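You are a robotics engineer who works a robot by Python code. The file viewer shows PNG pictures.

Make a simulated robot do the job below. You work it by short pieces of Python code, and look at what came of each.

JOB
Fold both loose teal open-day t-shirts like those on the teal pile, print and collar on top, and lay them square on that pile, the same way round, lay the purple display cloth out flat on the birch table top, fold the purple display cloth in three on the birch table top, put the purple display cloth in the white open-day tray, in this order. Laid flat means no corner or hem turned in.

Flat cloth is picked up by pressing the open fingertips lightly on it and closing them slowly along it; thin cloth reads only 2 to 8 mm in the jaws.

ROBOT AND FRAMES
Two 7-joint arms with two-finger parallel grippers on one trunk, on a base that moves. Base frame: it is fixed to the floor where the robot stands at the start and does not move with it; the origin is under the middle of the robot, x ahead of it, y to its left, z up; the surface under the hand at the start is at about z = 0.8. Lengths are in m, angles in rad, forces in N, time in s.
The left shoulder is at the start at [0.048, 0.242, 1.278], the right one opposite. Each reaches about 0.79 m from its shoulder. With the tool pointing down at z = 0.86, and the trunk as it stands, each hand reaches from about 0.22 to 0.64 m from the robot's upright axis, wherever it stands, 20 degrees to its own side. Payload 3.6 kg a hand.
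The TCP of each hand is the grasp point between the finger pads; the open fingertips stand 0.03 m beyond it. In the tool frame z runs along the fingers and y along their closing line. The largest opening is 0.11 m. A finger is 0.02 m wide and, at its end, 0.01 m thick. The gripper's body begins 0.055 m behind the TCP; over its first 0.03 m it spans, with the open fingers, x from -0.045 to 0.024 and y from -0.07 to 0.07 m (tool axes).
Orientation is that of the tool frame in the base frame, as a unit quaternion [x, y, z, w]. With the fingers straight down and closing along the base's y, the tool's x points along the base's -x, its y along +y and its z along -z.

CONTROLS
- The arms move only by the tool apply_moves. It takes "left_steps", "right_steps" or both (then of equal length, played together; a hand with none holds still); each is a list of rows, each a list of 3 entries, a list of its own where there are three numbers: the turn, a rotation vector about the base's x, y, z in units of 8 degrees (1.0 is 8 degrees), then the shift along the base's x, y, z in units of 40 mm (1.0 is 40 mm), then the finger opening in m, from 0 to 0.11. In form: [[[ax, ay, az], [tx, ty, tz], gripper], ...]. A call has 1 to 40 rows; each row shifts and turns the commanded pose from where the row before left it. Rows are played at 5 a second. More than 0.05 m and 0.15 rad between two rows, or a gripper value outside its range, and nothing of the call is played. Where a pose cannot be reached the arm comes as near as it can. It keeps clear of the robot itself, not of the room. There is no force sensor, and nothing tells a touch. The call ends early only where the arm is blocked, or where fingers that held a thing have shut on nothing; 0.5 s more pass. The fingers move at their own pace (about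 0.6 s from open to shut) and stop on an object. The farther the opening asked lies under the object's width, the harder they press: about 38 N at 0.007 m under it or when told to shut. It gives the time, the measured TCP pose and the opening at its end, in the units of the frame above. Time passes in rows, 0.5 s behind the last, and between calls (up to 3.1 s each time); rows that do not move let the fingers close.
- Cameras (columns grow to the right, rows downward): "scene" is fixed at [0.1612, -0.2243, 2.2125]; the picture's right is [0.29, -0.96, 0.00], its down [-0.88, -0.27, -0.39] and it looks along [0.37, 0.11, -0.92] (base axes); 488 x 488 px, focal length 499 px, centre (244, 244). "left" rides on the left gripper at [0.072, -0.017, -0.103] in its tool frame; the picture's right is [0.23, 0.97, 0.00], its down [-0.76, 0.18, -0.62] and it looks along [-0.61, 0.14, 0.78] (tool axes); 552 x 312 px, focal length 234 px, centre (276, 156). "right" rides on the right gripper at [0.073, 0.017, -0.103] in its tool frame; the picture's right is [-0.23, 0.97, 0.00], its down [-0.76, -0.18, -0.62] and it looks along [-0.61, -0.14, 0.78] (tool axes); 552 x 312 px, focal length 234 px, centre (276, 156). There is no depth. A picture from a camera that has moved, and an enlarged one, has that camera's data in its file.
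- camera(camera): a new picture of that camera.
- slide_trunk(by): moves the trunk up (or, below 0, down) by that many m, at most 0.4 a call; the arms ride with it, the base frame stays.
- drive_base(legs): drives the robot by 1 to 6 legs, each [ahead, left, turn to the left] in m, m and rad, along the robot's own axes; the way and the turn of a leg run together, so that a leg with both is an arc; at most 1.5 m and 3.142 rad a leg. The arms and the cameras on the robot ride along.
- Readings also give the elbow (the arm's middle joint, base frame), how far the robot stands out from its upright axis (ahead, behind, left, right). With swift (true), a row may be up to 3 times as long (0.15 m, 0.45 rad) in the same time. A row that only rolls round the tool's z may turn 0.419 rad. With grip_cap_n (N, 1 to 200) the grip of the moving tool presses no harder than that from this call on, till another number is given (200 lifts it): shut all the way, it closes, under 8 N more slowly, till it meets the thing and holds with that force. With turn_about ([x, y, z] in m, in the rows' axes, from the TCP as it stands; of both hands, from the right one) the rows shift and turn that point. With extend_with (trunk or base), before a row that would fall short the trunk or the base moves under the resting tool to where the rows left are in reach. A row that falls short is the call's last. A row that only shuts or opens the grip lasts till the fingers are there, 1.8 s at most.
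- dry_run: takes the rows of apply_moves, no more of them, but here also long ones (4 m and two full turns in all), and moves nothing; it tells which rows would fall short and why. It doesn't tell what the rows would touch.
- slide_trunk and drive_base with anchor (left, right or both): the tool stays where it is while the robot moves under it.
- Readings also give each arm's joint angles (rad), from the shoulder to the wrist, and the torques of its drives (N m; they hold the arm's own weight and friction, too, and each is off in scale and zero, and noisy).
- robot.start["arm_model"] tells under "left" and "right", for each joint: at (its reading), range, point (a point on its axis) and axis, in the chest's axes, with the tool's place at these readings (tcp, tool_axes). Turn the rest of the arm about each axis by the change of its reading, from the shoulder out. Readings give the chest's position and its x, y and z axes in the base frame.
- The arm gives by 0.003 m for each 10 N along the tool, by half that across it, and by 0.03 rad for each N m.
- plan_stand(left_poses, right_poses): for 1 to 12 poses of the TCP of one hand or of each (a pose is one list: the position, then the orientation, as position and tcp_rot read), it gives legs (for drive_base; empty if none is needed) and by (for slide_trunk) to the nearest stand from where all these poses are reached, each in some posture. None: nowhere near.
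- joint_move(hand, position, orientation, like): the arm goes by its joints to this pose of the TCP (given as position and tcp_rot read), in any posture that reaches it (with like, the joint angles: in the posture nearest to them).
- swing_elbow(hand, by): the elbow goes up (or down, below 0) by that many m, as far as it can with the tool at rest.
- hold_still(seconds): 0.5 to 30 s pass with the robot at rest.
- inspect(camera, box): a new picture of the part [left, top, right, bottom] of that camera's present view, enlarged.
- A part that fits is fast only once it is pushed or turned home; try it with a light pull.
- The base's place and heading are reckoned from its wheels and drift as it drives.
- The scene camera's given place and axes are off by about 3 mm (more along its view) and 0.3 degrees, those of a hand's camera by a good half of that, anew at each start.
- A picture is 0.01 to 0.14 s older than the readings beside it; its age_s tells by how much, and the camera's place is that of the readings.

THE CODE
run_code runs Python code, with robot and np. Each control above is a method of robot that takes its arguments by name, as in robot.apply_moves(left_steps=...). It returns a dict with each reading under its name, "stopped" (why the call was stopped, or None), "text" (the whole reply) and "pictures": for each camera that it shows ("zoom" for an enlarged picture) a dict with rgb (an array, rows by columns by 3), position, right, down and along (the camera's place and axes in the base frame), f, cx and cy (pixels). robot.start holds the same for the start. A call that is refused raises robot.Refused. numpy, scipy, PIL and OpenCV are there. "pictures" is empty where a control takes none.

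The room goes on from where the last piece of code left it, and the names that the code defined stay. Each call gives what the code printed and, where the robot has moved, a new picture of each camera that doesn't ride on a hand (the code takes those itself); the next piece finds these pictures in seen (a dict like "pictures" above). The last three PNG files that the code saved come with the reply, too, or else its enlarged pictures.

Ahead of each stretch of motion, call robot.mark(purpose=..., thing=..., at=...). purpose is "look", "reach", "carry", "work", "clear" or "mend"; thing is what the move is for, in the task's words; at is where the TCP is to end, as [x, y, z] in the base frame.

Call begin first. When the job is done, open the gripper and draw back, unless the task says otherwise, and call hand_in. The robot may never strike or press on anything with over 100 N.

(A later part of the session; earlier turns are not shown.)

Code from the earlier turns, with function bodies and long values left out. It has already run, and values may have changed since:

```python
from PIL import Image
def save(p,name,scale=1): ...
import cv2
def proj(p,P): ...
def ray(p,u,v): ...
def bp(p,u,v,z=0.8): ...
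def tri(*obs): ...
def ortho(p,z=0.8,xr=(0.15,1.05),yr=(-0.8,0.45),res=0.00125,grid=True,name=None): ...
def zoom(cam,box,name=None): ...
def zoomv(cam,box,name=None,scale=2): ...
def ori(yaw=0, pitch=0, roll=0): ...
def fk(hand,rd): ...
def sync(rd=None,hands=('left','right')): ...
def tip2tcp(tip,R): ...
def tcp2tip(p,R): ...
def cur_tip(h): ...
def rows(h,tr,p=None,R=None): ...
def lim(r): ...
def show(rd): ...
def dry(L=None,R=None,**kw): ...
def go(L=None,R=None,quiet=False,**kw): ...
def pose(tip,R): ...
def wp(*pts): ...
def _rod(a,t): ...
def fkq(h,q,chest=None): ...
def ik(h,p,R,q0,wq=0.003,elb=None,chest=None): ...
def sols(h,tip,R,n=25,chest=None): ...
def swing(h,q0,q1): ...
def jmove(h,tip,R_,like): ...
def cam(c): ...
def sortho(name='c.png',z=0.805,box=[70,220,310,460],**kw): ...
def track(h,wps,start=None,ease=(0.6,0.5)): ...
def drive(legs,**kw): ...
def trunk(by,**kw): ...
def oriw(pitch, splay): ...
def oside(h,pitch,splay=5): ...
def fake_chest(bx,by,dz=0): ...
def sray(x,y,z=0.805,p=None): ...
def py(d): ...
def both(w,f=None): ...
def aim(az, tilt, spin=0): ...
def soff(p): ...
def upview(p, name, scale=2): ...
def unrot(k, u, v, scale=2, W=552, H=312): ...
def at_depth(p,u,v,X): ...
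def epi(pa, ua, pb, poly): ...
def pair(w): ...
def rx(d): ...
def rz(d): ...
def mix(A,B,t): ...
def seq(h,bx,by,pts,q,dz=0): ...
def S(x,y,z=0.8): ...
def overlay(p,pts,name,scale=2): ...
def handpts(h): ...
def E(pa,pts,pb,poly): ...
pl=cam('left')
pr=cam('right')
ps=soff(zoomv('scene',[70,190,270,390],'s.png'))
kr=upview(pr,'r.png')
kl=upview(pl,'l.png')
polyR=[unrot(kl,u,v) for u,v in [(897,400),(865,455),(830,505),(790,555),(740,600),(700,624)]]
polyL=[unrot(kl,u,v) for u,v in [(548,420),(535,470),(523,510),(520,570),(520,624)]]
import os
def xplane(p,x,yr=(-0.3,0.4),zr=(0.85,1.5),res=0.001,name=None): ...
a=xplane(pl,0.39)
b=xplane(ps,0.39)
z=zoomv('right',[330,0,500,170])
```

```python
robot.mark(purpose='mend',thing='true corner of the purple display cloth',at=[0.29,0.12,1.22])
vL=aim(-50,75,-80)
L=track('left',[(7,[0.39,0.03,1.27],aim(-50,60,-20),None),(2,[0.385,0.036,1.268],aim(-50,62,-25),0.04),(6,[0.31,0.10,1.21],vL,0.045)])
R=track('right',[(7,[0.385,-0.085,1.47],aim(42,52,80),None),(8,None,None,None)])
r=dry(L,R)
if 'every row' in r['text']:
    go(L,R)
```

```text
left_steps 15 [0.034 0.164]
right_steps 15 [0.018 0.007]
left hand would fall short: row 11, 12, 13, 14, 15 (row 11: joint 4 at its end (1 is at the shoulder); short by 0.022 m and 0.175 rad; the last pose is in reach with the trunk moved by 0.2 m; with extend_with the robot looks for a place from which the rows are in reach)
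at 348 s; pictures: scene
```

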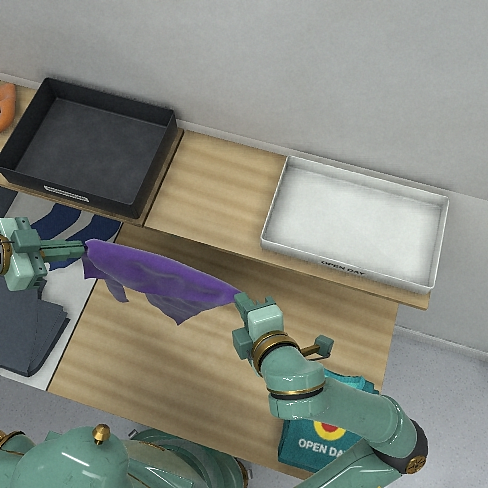

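```python
pl=cam('left');kl=upview(pl,'l.png');pr=cam('right');kr=upview(pr,'r.png')
ps=soff(zoomv('scene',[110,210,290,390],'s.png'))
```

```text
at 348 s; pictures: l.png, r.png, s.png
```

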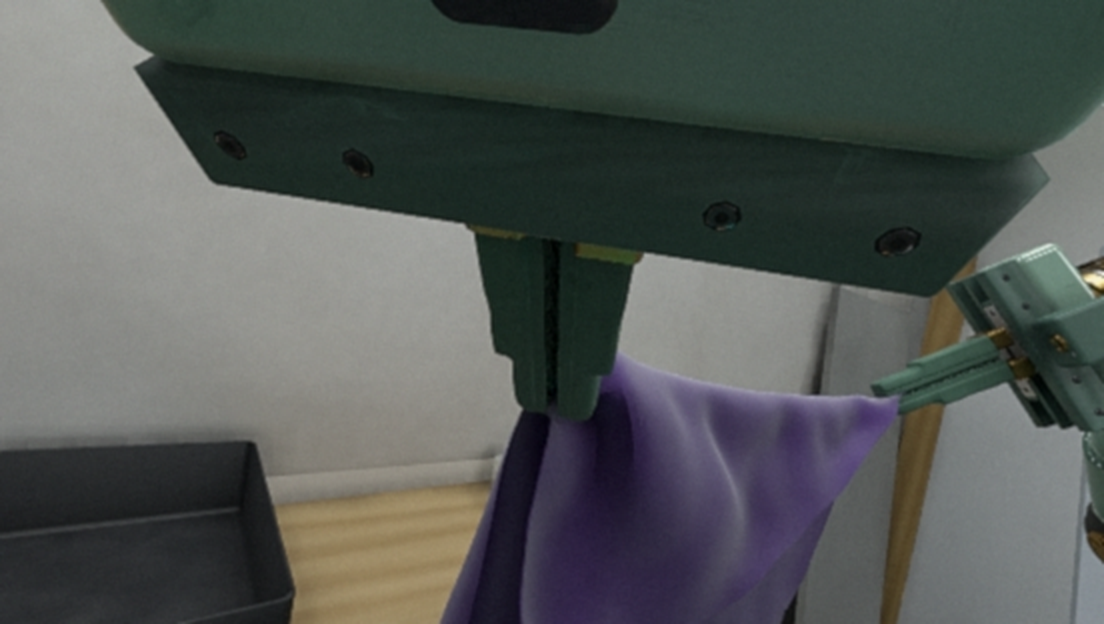

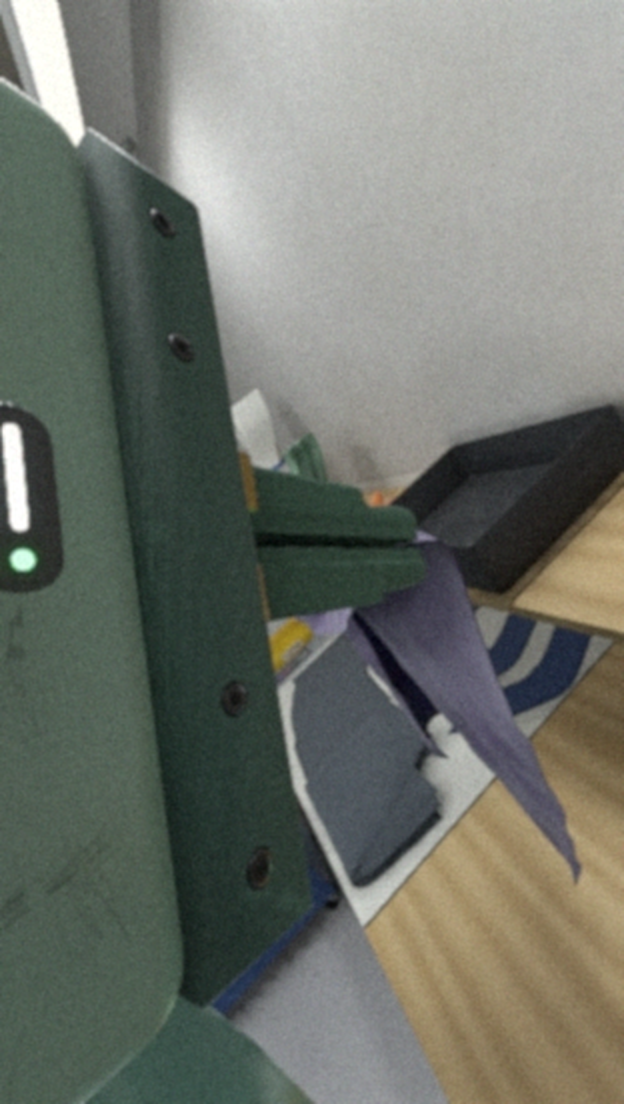

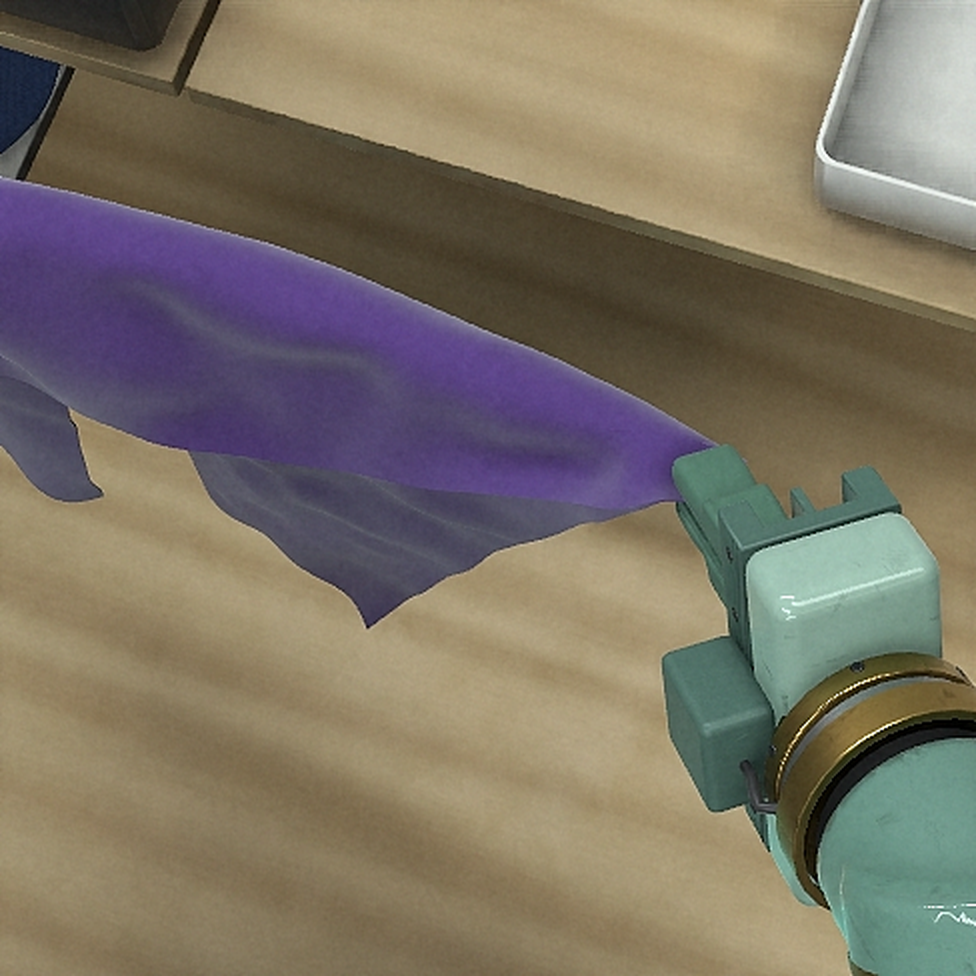

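```python
robot.mark(purpose='mend',thing='true corner of the purple display cloth',at=[0.22,0.17,1.2])
drive([[-0.21,0.03,0]])
vL=aim(-55,72,-75)
L=track('left',[(8,[0.32,0.075,1.27],aim(-50,60,-22),None),(2,[0.316,0.08,1.268],aim(-50,62,-27),0.04),(7,[0.235,0.15,1.20],vL,0.045)])
R=track('right',[(8,[0.32,-0.04,1.47],aim(42,52,80),None),(9,None,None,None)])
r=dry(L,R)
if 'every row' in r['text']:
    go(L,R)
```

```text
l tip [0.1898 0.1796 1.4   ] err [0. 0. 0.] rerr 0.000 g 0.002 elb [0.064, 0.4429, 1.2898] q [1.593, 0.695, -0.401, 2.007, 2.466, -2.339, 1.318]
r tip [ 0.1888 -0.1159  1.4002] err [0. 0. 0.] rerr 0.000 g 0.0015 elb [0.05, -0.4342, 1.3149] q [1.71, 0.761, -0.635, 2.112, 2.19, -1.962, -0.133]
t 349.7 stopped None chest [-0.2058, 0.0106, 1.2783] base [-0.2335, 0.0101, -0.006]
left_steps 17 [0.036 0.127]
right_steps 17 [0.029 0.007]
every row is in reach
l tip [0.2365 0.1493 1.1998] err [ 1.5 -0.8 -0.2] rerr 0.003 g 0.0461 elb [-0.0119, 0.2629, 1.015] q [0.569, 0.014, 0.25, 2.267, 1.871, -2.272, -0.904]
r tip [ 0.3215 -0.0405  1.4704] err [ 1.5 -0.6  0.3] rerr 0.005 g 0.0015 elb [0.104, -0.305, 1.373] q [1.899, 0.3, -0.735, 1.346, 1.974, -2.009, -0.454]
t 354.5 stopped None chest [-0.204, 0.0106, 1.2781] base [-0.2331, 0.0101, -0.006]
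at 355 s; pictures: scene
```

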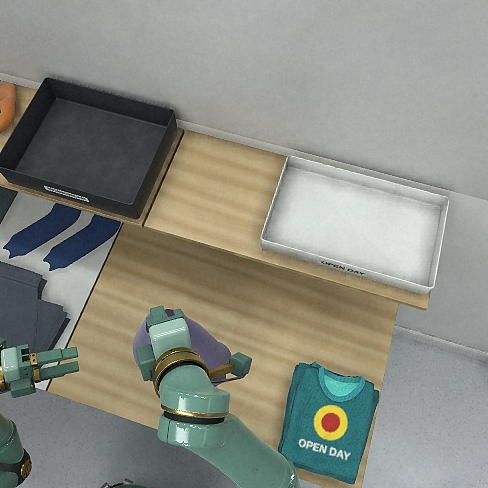

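```python
pl=cam('left');kl=upview(pl,'l.png');pr=cam('right');kr=upview(pr,'r.png')
ps=soff(zoomv('scene',[100,270,260,430],'s.png'))
```

```text
at 359 s; pictures: l.png, r.png, s.png
```

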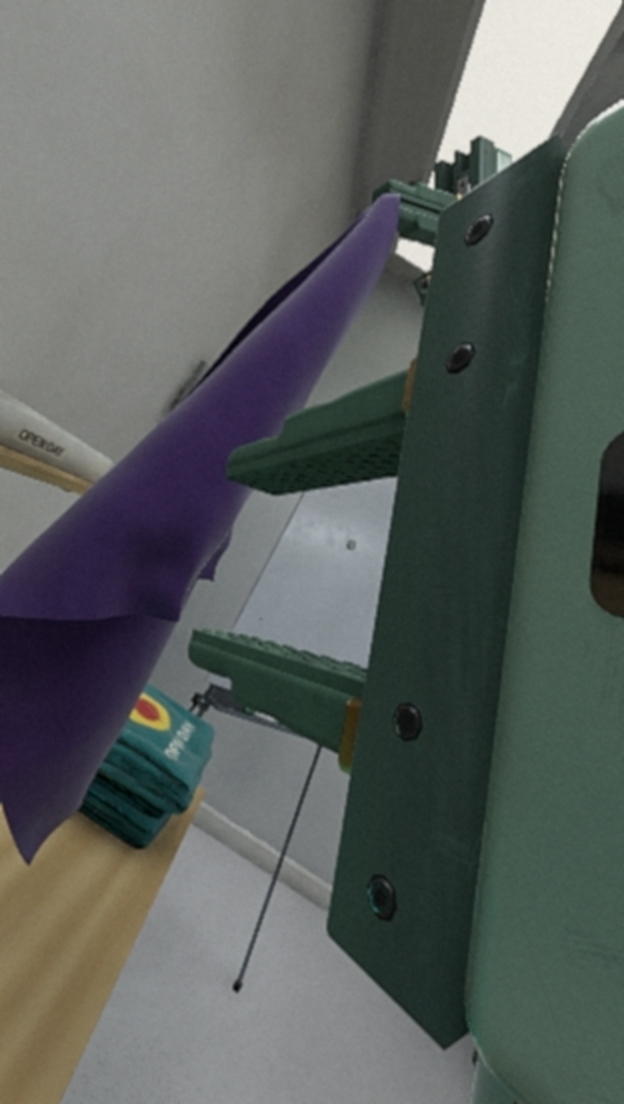

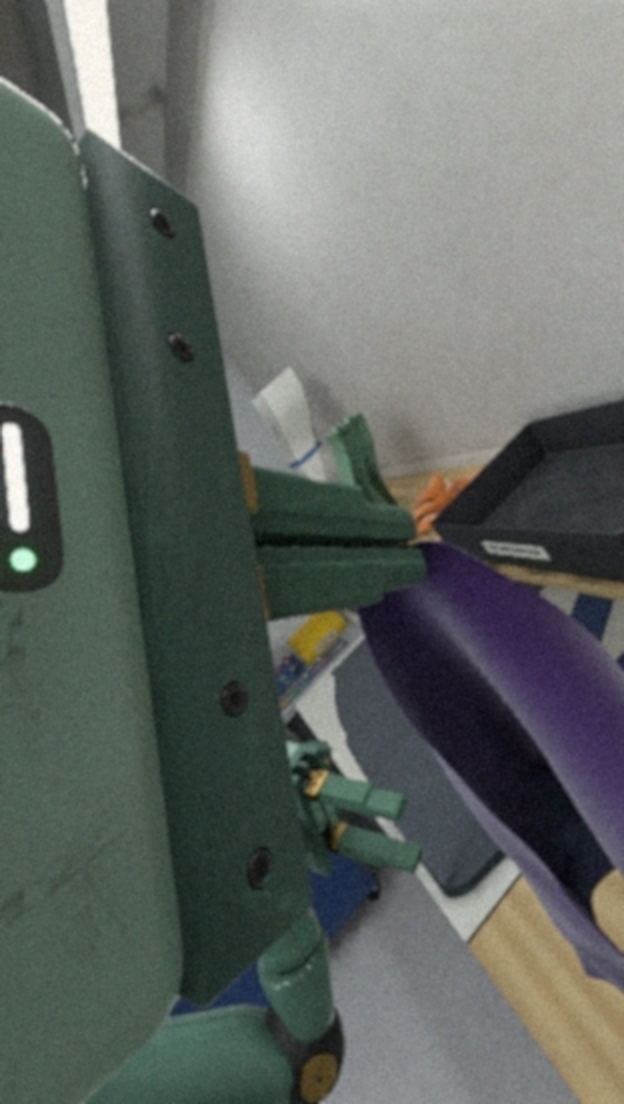

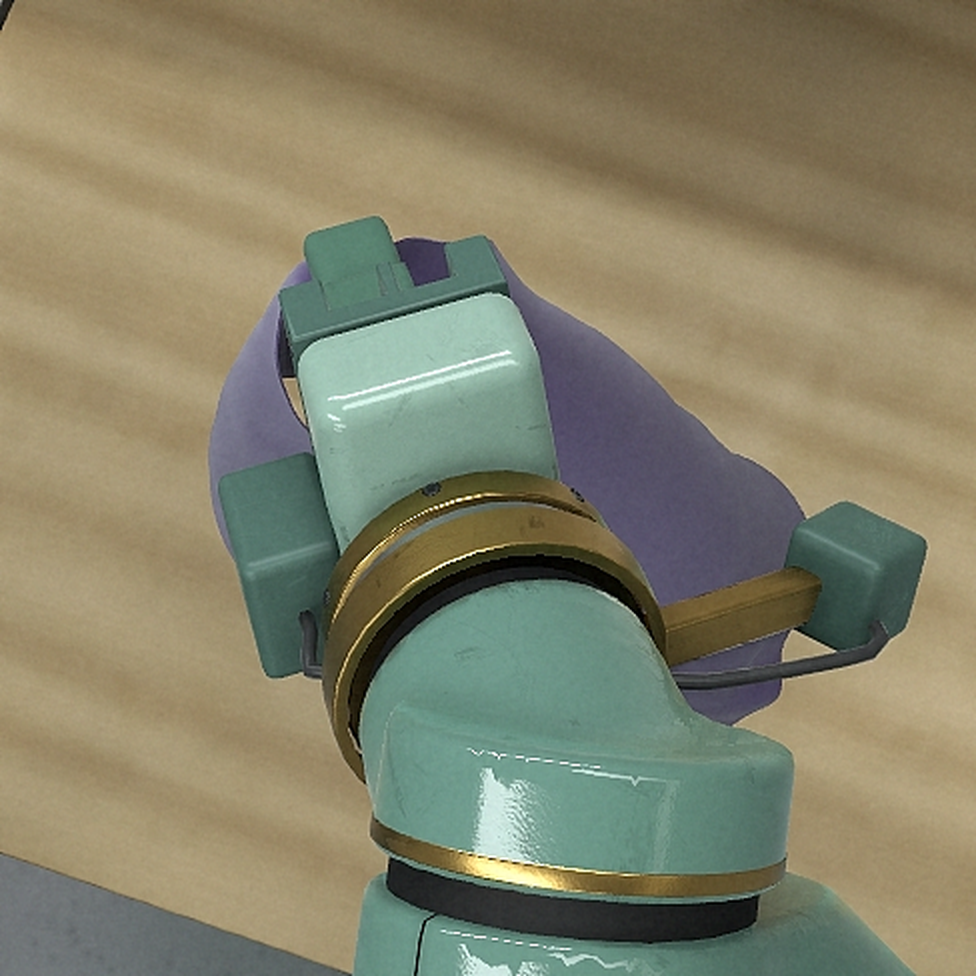

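```python
print(kl,kr,unrot(kl,178,620),unrot(kr,590,975))
print(tri((pl,*unrot(kl,178,620)),(pr,*unrot(kr,590,975))))
print(tri((pl,*unrot(kl,213,580)),(pr,*unrot(kr,590,975))))
def zup(c,k,box,name):
    a=unrot(k,box[0],box[1]);b=unrot(k,box[2],box[3])
    bx=[int(max(0,min(a[0],b[0]))),int(max(0,min(a[1],b[1]))),int(min(552,max(a[0],b[0]))),int(min(312,max(a[1],b[1])))]
    z=zoomv(c,bx);upview(z,name);return z
lz=zup('left',kl,(0,440,260,880),'l.png');rz_=zup('right',kr,(420,760,624,1104),'r.png')
```

```text
1 3 (242.0, 89.0) (487.5, 17.0)
(array([0.26781355, 0.02387925, 1.14142605]), [array([ 2.1, -3. ]), array([3.5, 1.3])])
(array([0.26709397, 0.00895792, 1.17033745]), [array([ 2.5, -3.4]), array([4.7, 1.8])])
at 361 s; pictures: l.png, r.png
```

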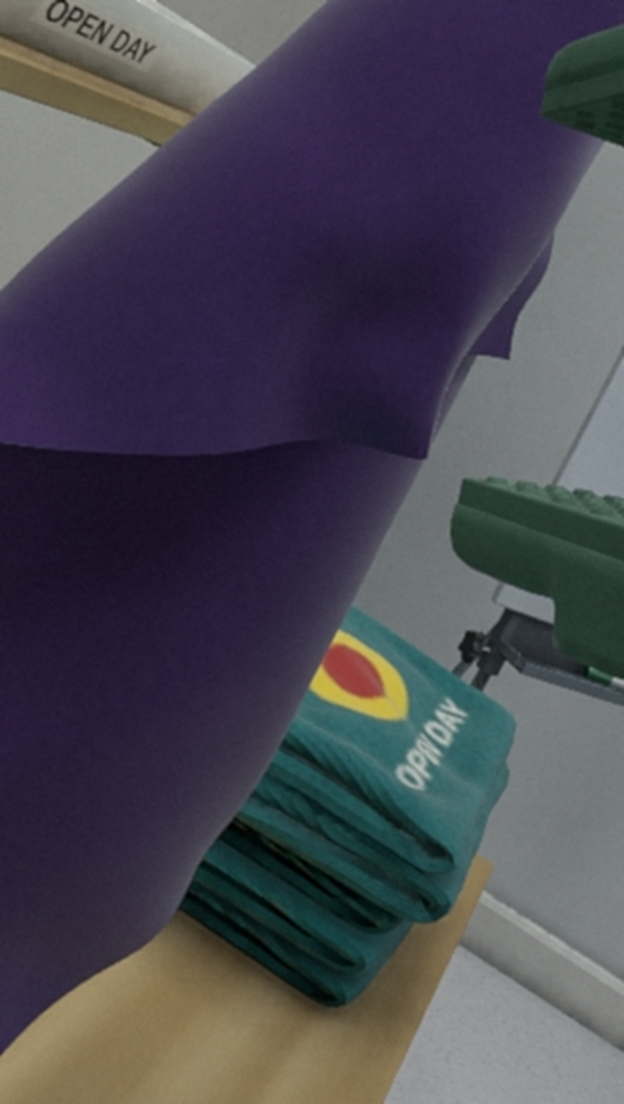

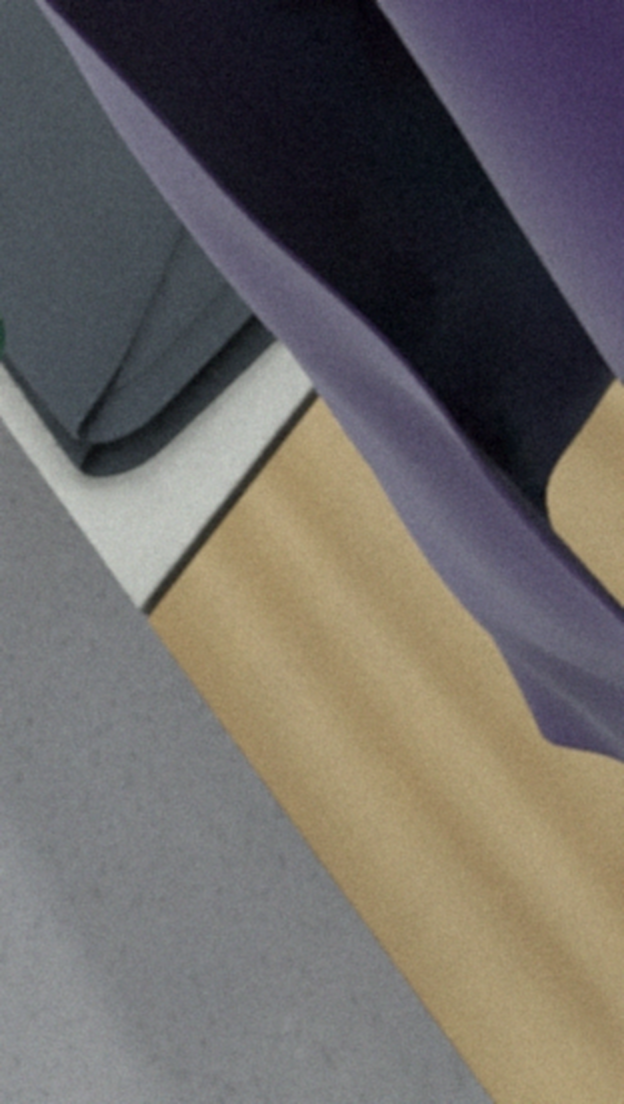

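```python
robot.mark(purpose='mend',thing='true corner of the purple display cloth',at=[0.31,-0.01,1.49])
R=track('right',[(12,[0.335,-0.01,1.47],aim(2,52,20),None)])
r=dry(None,R)
if 'every row' in r['text']:
    go(None,R)
```

```text
right_steps 12 [0.004 0.131]
every row is in reach
l tip [0.2365 0.149  1.1998] err [ 1.5 -1.1 -0.2] rerr 0.003 g 0.0461 elb [-0.013, 0.2629, 1.0159] q [0.567, 0.012, 0.251, 2.265, 1.869, -2.272, -0.909]
r tip [ 0.336  -0.0105  1.4701] err [ 1.  -0.5  0.1] rerr 0.003 g 0.0015 elb [0.0808, -0.2412, 1.4422] q [2.164, 0.113, -1.168, 1.229, 1.833, -2.142, 1.363]
t 364.3 stopped None chest [-0.2043, 0.0103, 1.279] base [-0.2331, 0.0101, -0.006]
at 364 s; pictures: scene
```

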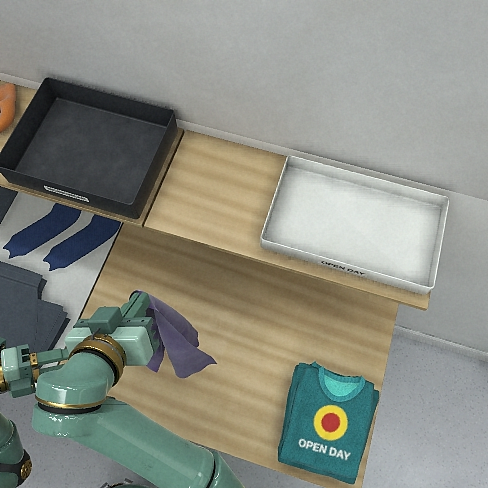

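```python
pl=cam('left');kl=upview(pl,'l.png')
ps=soff(zoomv('scene',[80,250,260,430],'s.png'))
```

```text
at 366 s; pictures: l.png, s.png
```

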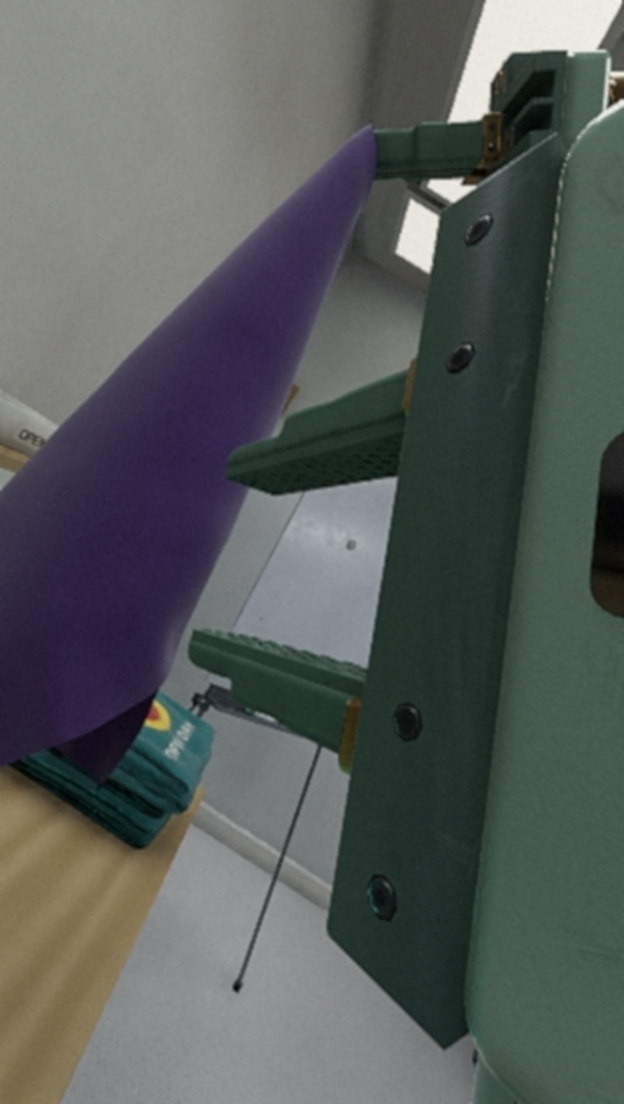

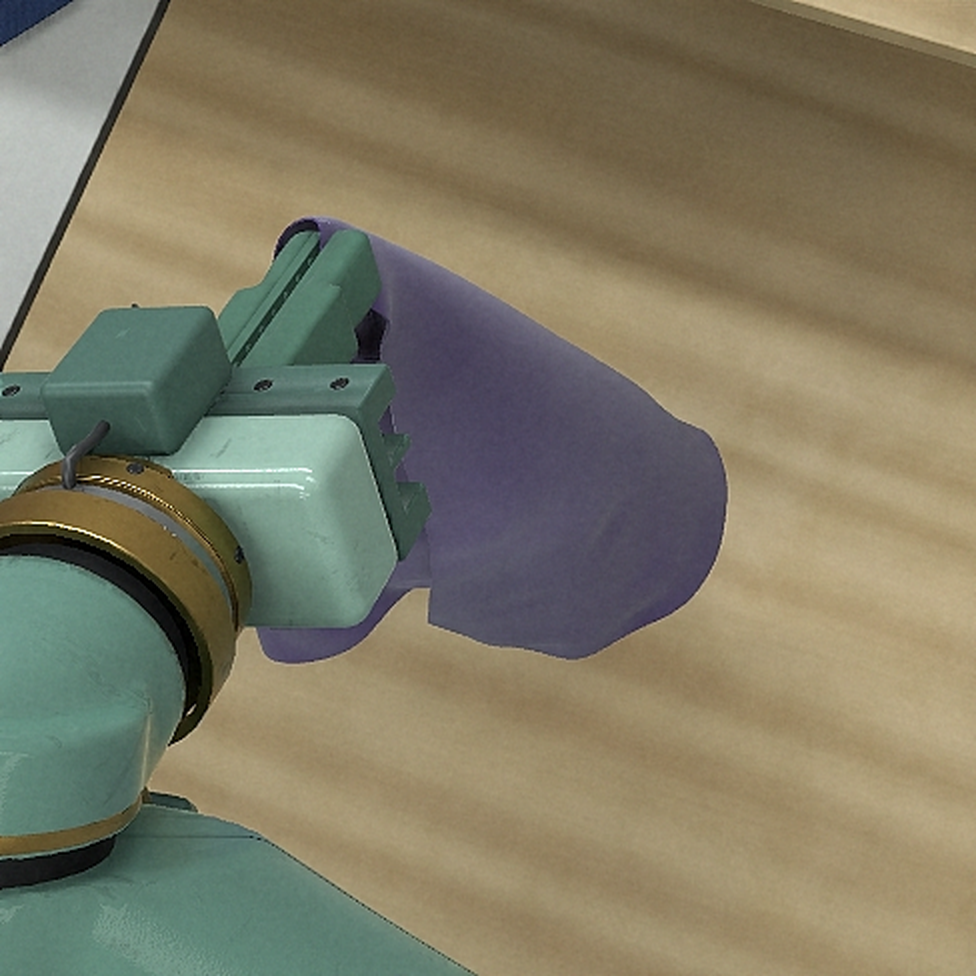

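```python
Rt=cur_tip('right')
X,e=tri((ps,430/2,622/2),(pl,*unrot(kl,100,783)));print(X,e,np.linalg.norm(X-Rt))
poly=[unrot(kl,u,v) for u,v in [(0,765),(60,745),(110,720),(150,695),(168,670),(190,610),(245,490)]]
for u,v in [(260,635),(280,660),(320,658),(360,640),(385,605),(420,588)]:
    X,e=epi(ps,(u/2,v/2),pl,poly);print((u,v),X,e,np.linalg.norm(X-Rt).round(3))
pl=cam('left');kl=upview(pl,'l0.png')
lz=zup('left',kl,(0,480,260,880),'l.png')
ps=soff(zoomv('scene',[125,300,225,400],'s.png'))
```

```text
[0.27073593 0.02062044 1.03821576] [array([-6.7, 24.5]), array([ 11.1, -13.8])] 0.43761297486713324
(260, 635) [0.261 0.077 1.086] 0.0 0.401
(280, 660) [0.25  0.053 1.135] 0.0 0.351
(320, 658) [0.255 0.037 1.14 ] 0.0 0.343
(360, 640) [0.274 0.043 1.059] 0.0 0.419
(385, 605) [0.293 0.044 1.034] 0.1 0.441
(420, 588) [ 0.281 -0.01   1.229] 0.8 0.247
at 368 s; pictures: l0.png, l.png, s.png
```

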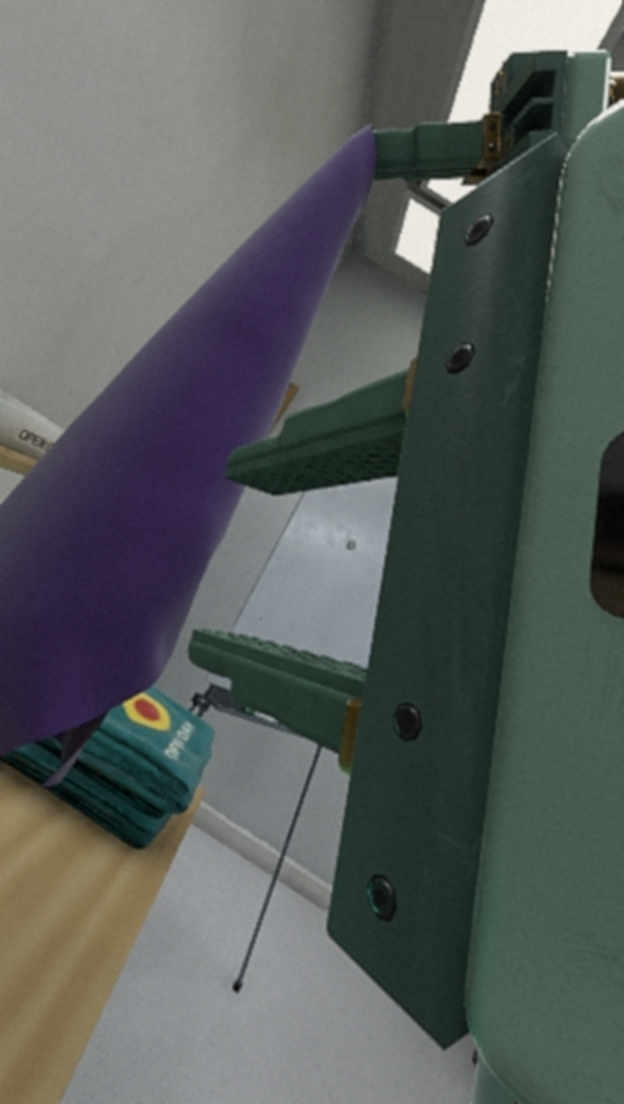

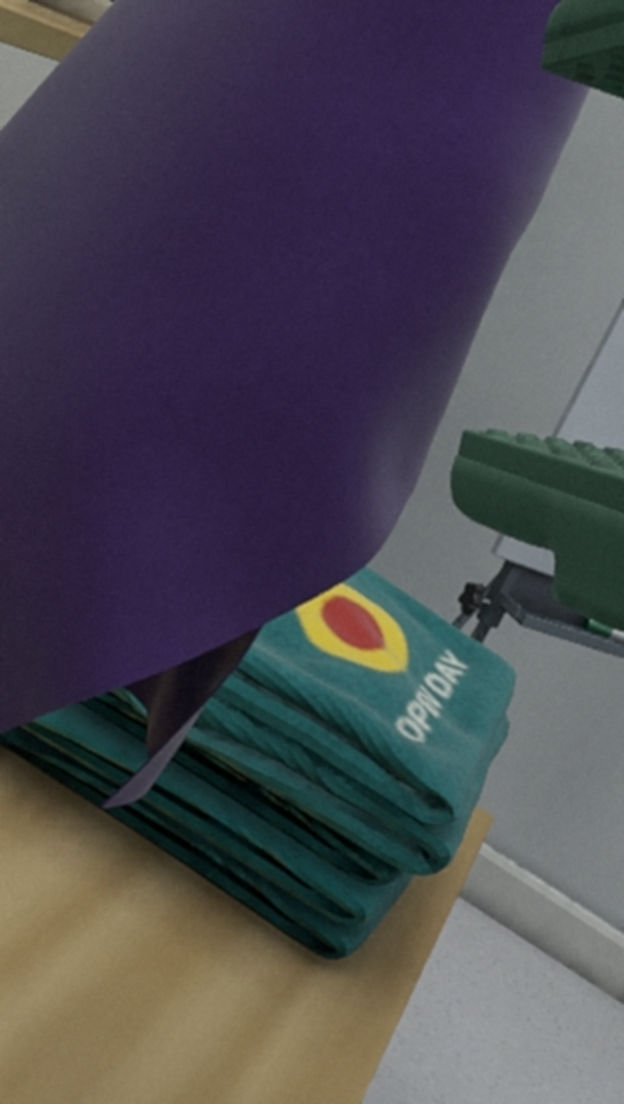

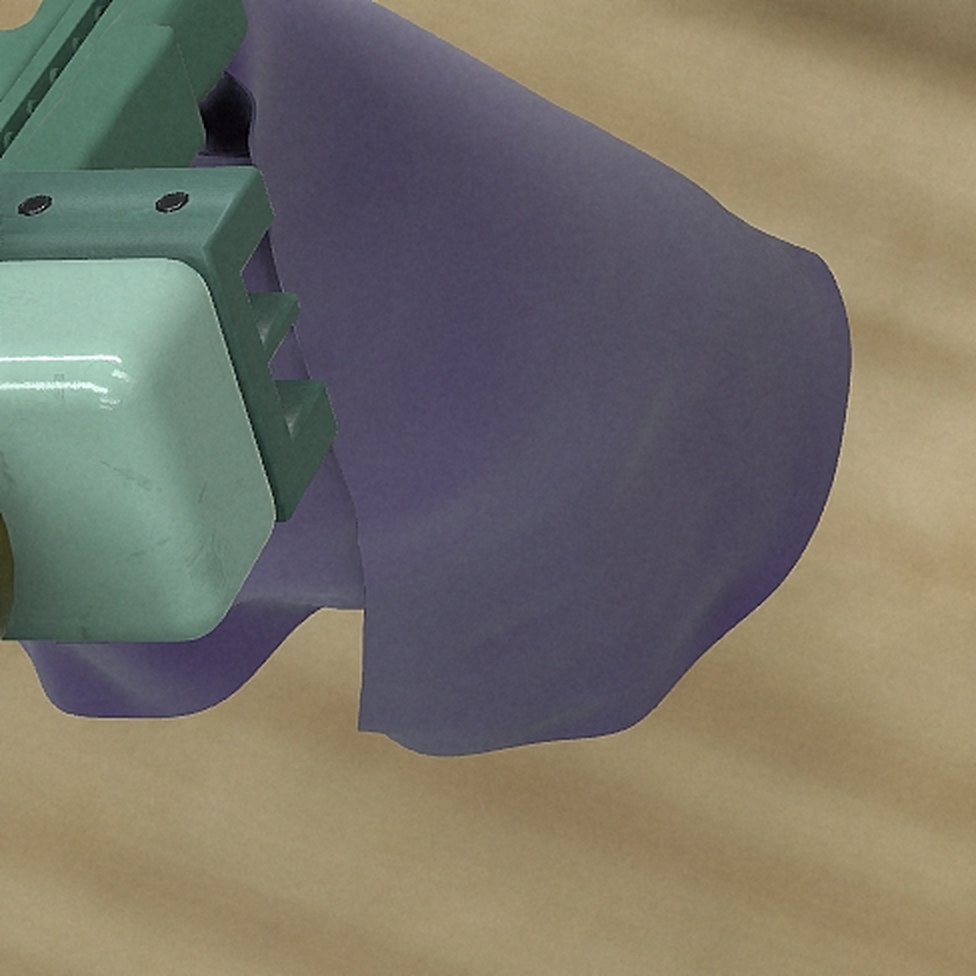

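```python
robot.mark(purpose='mend',thing='true corner of the purple display cloth',at=[0.285,-0.06,1.46])
R=track('right',[(11,[0.30,-0.07,1.44],aim(-35,42,88),None)])
r=dry(None,R)
if 'every row' in r['text']:
    go(None,R)
```

```text
right_steps 11 [0.006 0.08 ]
every row is in reach
l tip [0.2366 0.1495 1.2001] err [ 1.6 -0.6  0.1] rerr 0.003 g 0.0461 elb [-0.0121, 0.2628, 1.0151] q [0.569, 0.014, 0.25, 2.267, 1.871, -2.272, -0.904]
r tip [ 0.3014 -0.0702  1.4404] err [ 1.4 -0.1  0.4] rerr 0.002 g 0.0015 elb [0.0458, -0.2139, 1.4879] q [2.391, 0.038, -1.59, 1.051, 2.454, -2.525, 0.916]
t 370.9 stopped None chest [-0.2039, 0.0107, 1.2784] base [-0.2331, 0.0101, -0.006]
at 371 s; pictures: scene
```

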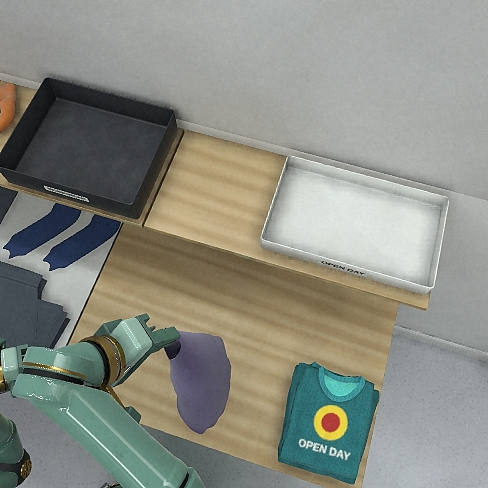

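```python
pl=cam('left');kl=upview(pl,'l.png');pr=cam('right');kr=upview(pr,'r.png')
ps=soff(zoomv('scene',[110,280,270,440],'s.png'))
```

```text
at 373 s; pictures: l.png, r.png, s.png
```

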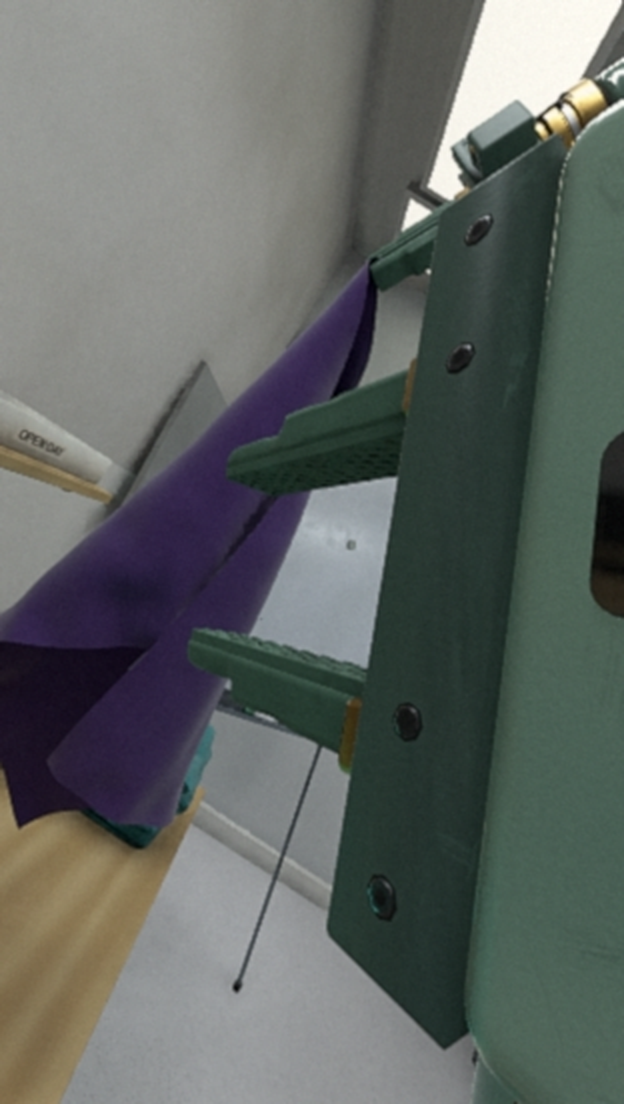

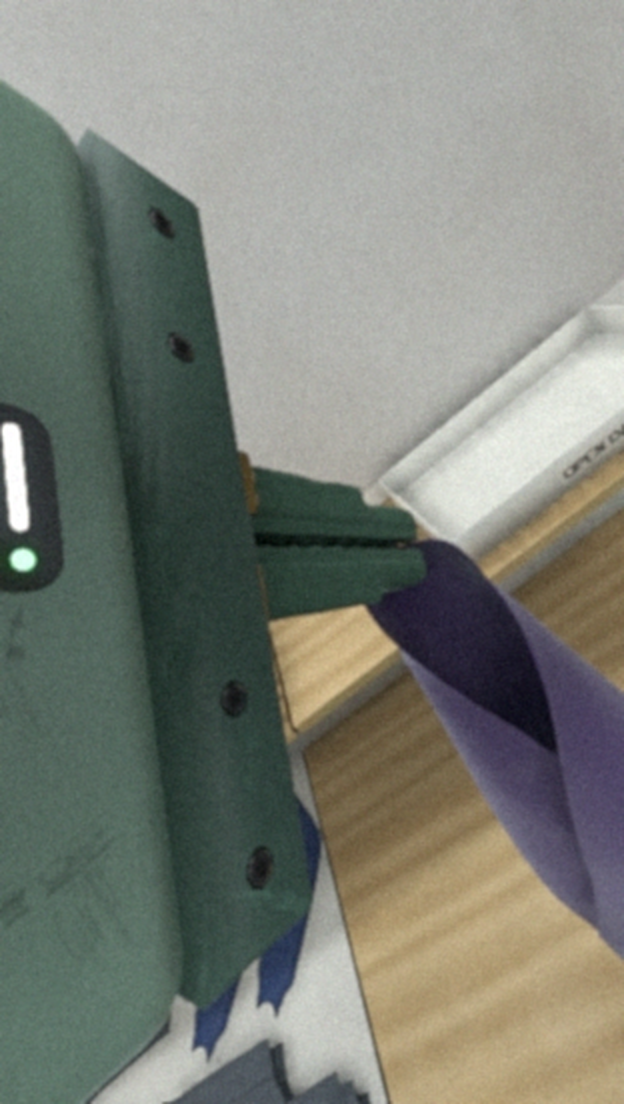

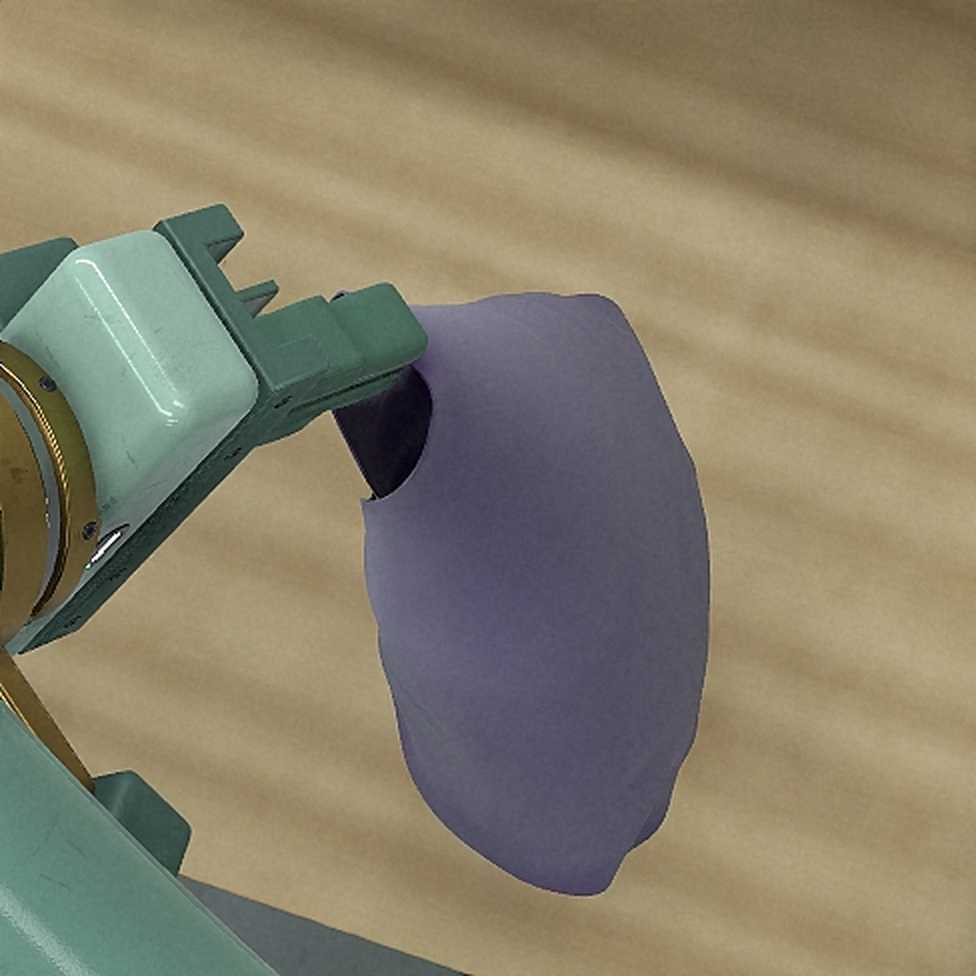

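```python
Rt=cur_tip('right')
X,e=tri((ps,362/2,499/2),(pl,*unrot(kl,47,762)));print('BR',X,e,np.linalg.norm(X-Rt))
lz=zup('left',kl,(0,380,320,860),'l.png')
im=np.asarray(Image.open('l.png')).astype(float);Image.fromarray((255*(im/255)**0.55).astype(np.uint8)).save('l.png')
rz_=zup('right',kr,(340,560,624,1000),'r.png')
im=np.asarray(Image.open('r.png')).astype(float);Image.fromarray((255*(im/255)**0.55).astype(np.uint8)).save('r.png')
s2=soff(zoomv('scene',[150,320,210,380],'s.png'))
im=np.asarray(Image.open('s.png')).astype(float);Image.fromarray((255*(im/255)**0.55).astype(np.uint8)).save('s.png')
```

```text
BR [0.29706178 0.00425267 1.01960788] [array([-2.2, 13. ]), array([ 4.8, -6.4])] 0.42690939254173116
at 378 s; pictures: l.png, r.png, s.png
```

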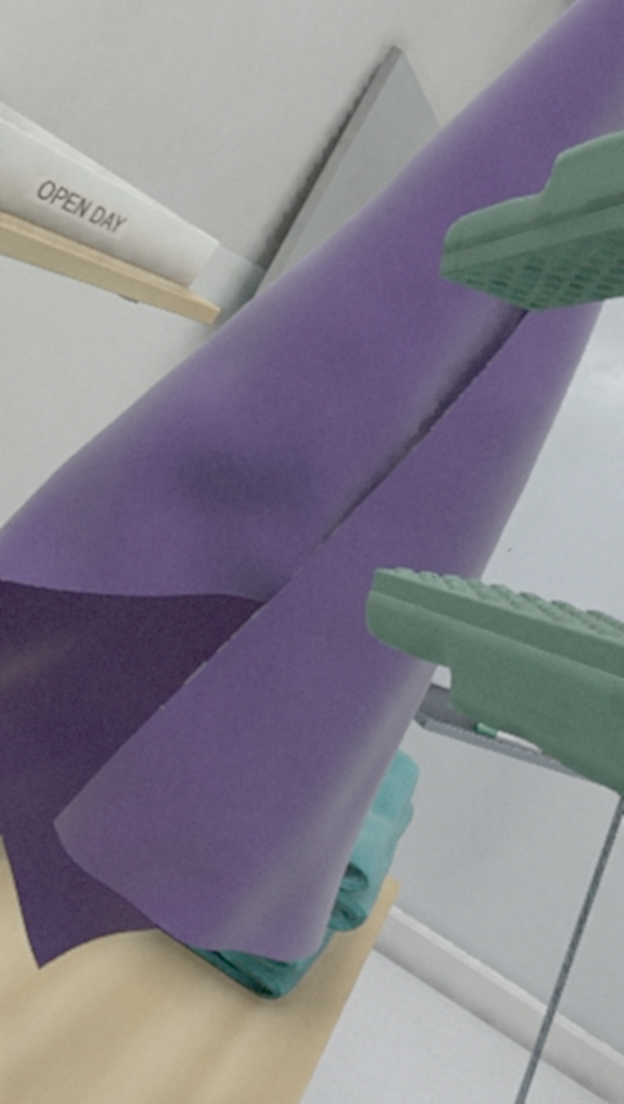

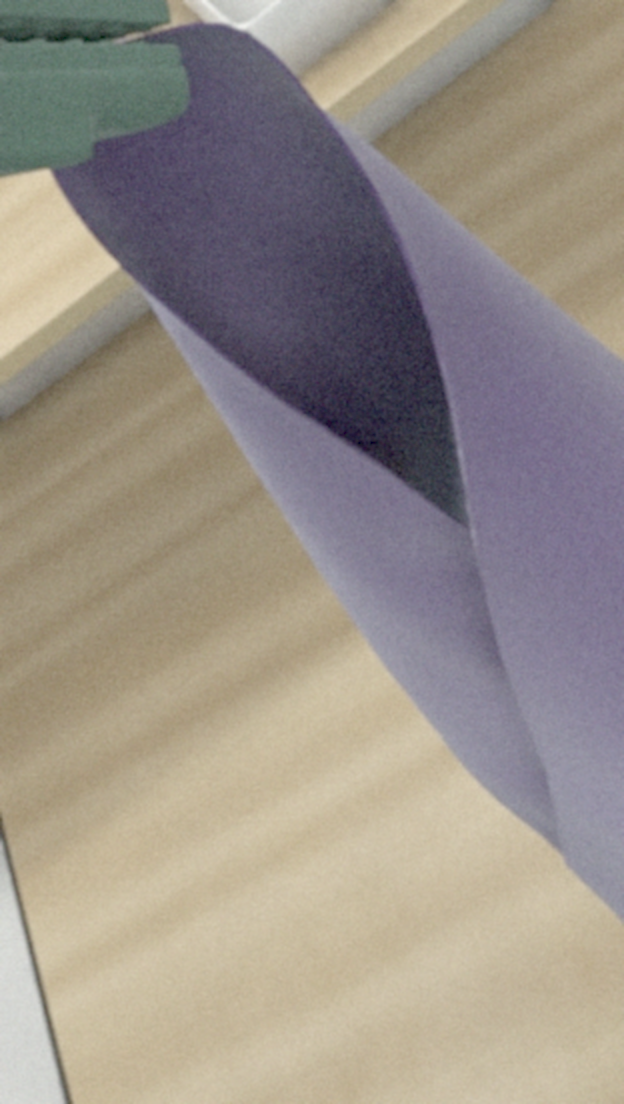

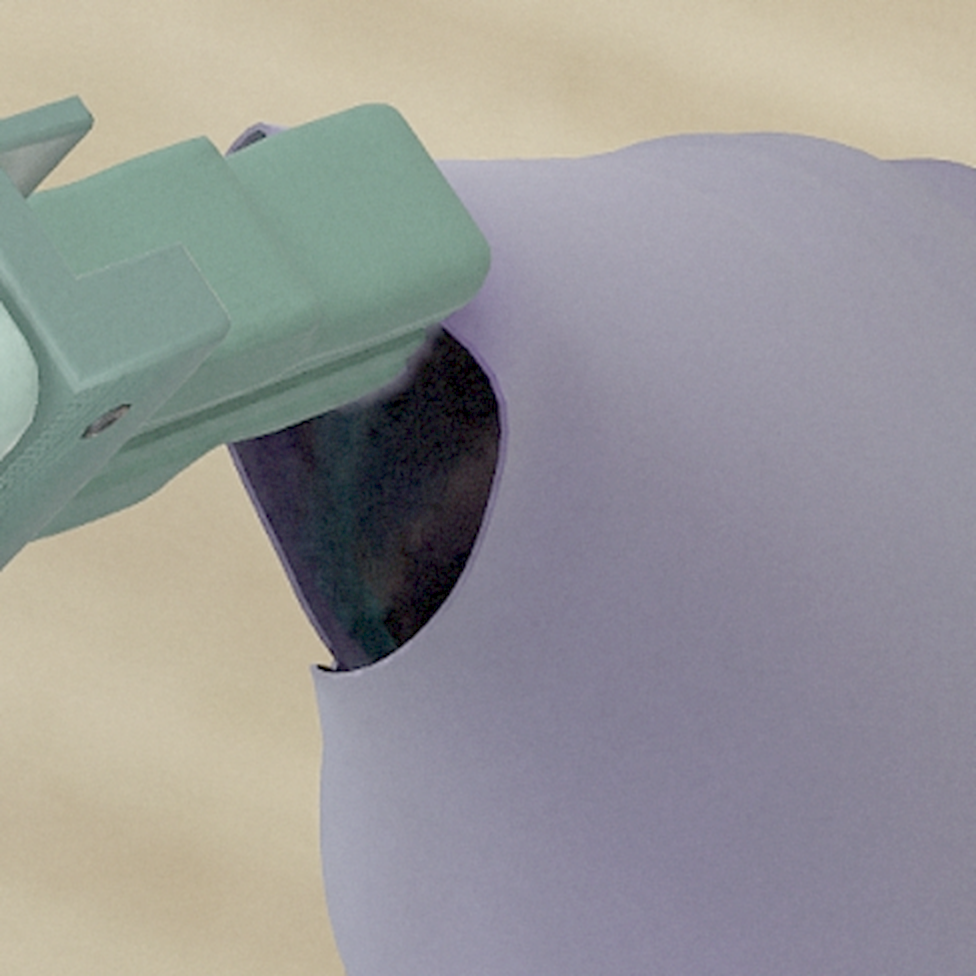

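```python
robot.mark(purpose='mend',thing='free corner of the purple display cloth',at=[0.26,0.13,1.07])
vL=aim(-72,66,-20)
R=track('right',[(13,[0.34,-0.08,1.46],aim(25,50,10),None)])
L=track('left',[(13,[0.245,0.11,1.035],vL,0.05)])
r=dry(L,R)
if 'every row' in r['text']:
    go(L,R)
```

```text
left_steps 13 [0.013 0.069]
right_steps 13 [0.004 0.073]
every row is in reach
l tip [0.2467 0.1093 1.0339] err [ 1.8 -0.7 -1.1] rerr 0.006 g 0.0491 elb [-0.0639, 0.2409, 0.9881] q [0.38, -0.052, 0.202, 1.878, 1.819, -2.182, -0.581]
r tip [ 0.3412 -0.0803  1.4599] err [ 1.1 -0.2 -0.2] rerr 0.005 g 0.0015 elb [0.072, -0.3418, 1.418] q [2.11, 0.445, -1.148, 1.377, 1.984, -1.817, 0.942]
t 381.6 stopped None chest [-0.2039, 0.0102, 1.2783] base [-0.2331, 0.0101, -0.006]
at 382 s; pictures: scene
```

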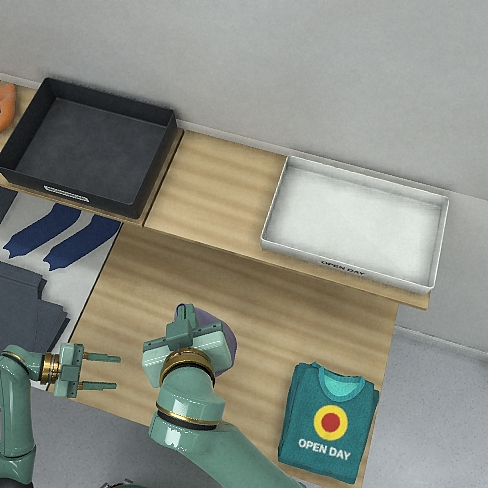

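```python
pl=cam('left');kl=upview(pl,'l.png')
ps=soff(zoomv('scene',[90,290,270,470]));overlay(ps,handpts('left')+handpts('right'),'s.png')
```

```text
at 383 s; pictures: l.png, s.png
```

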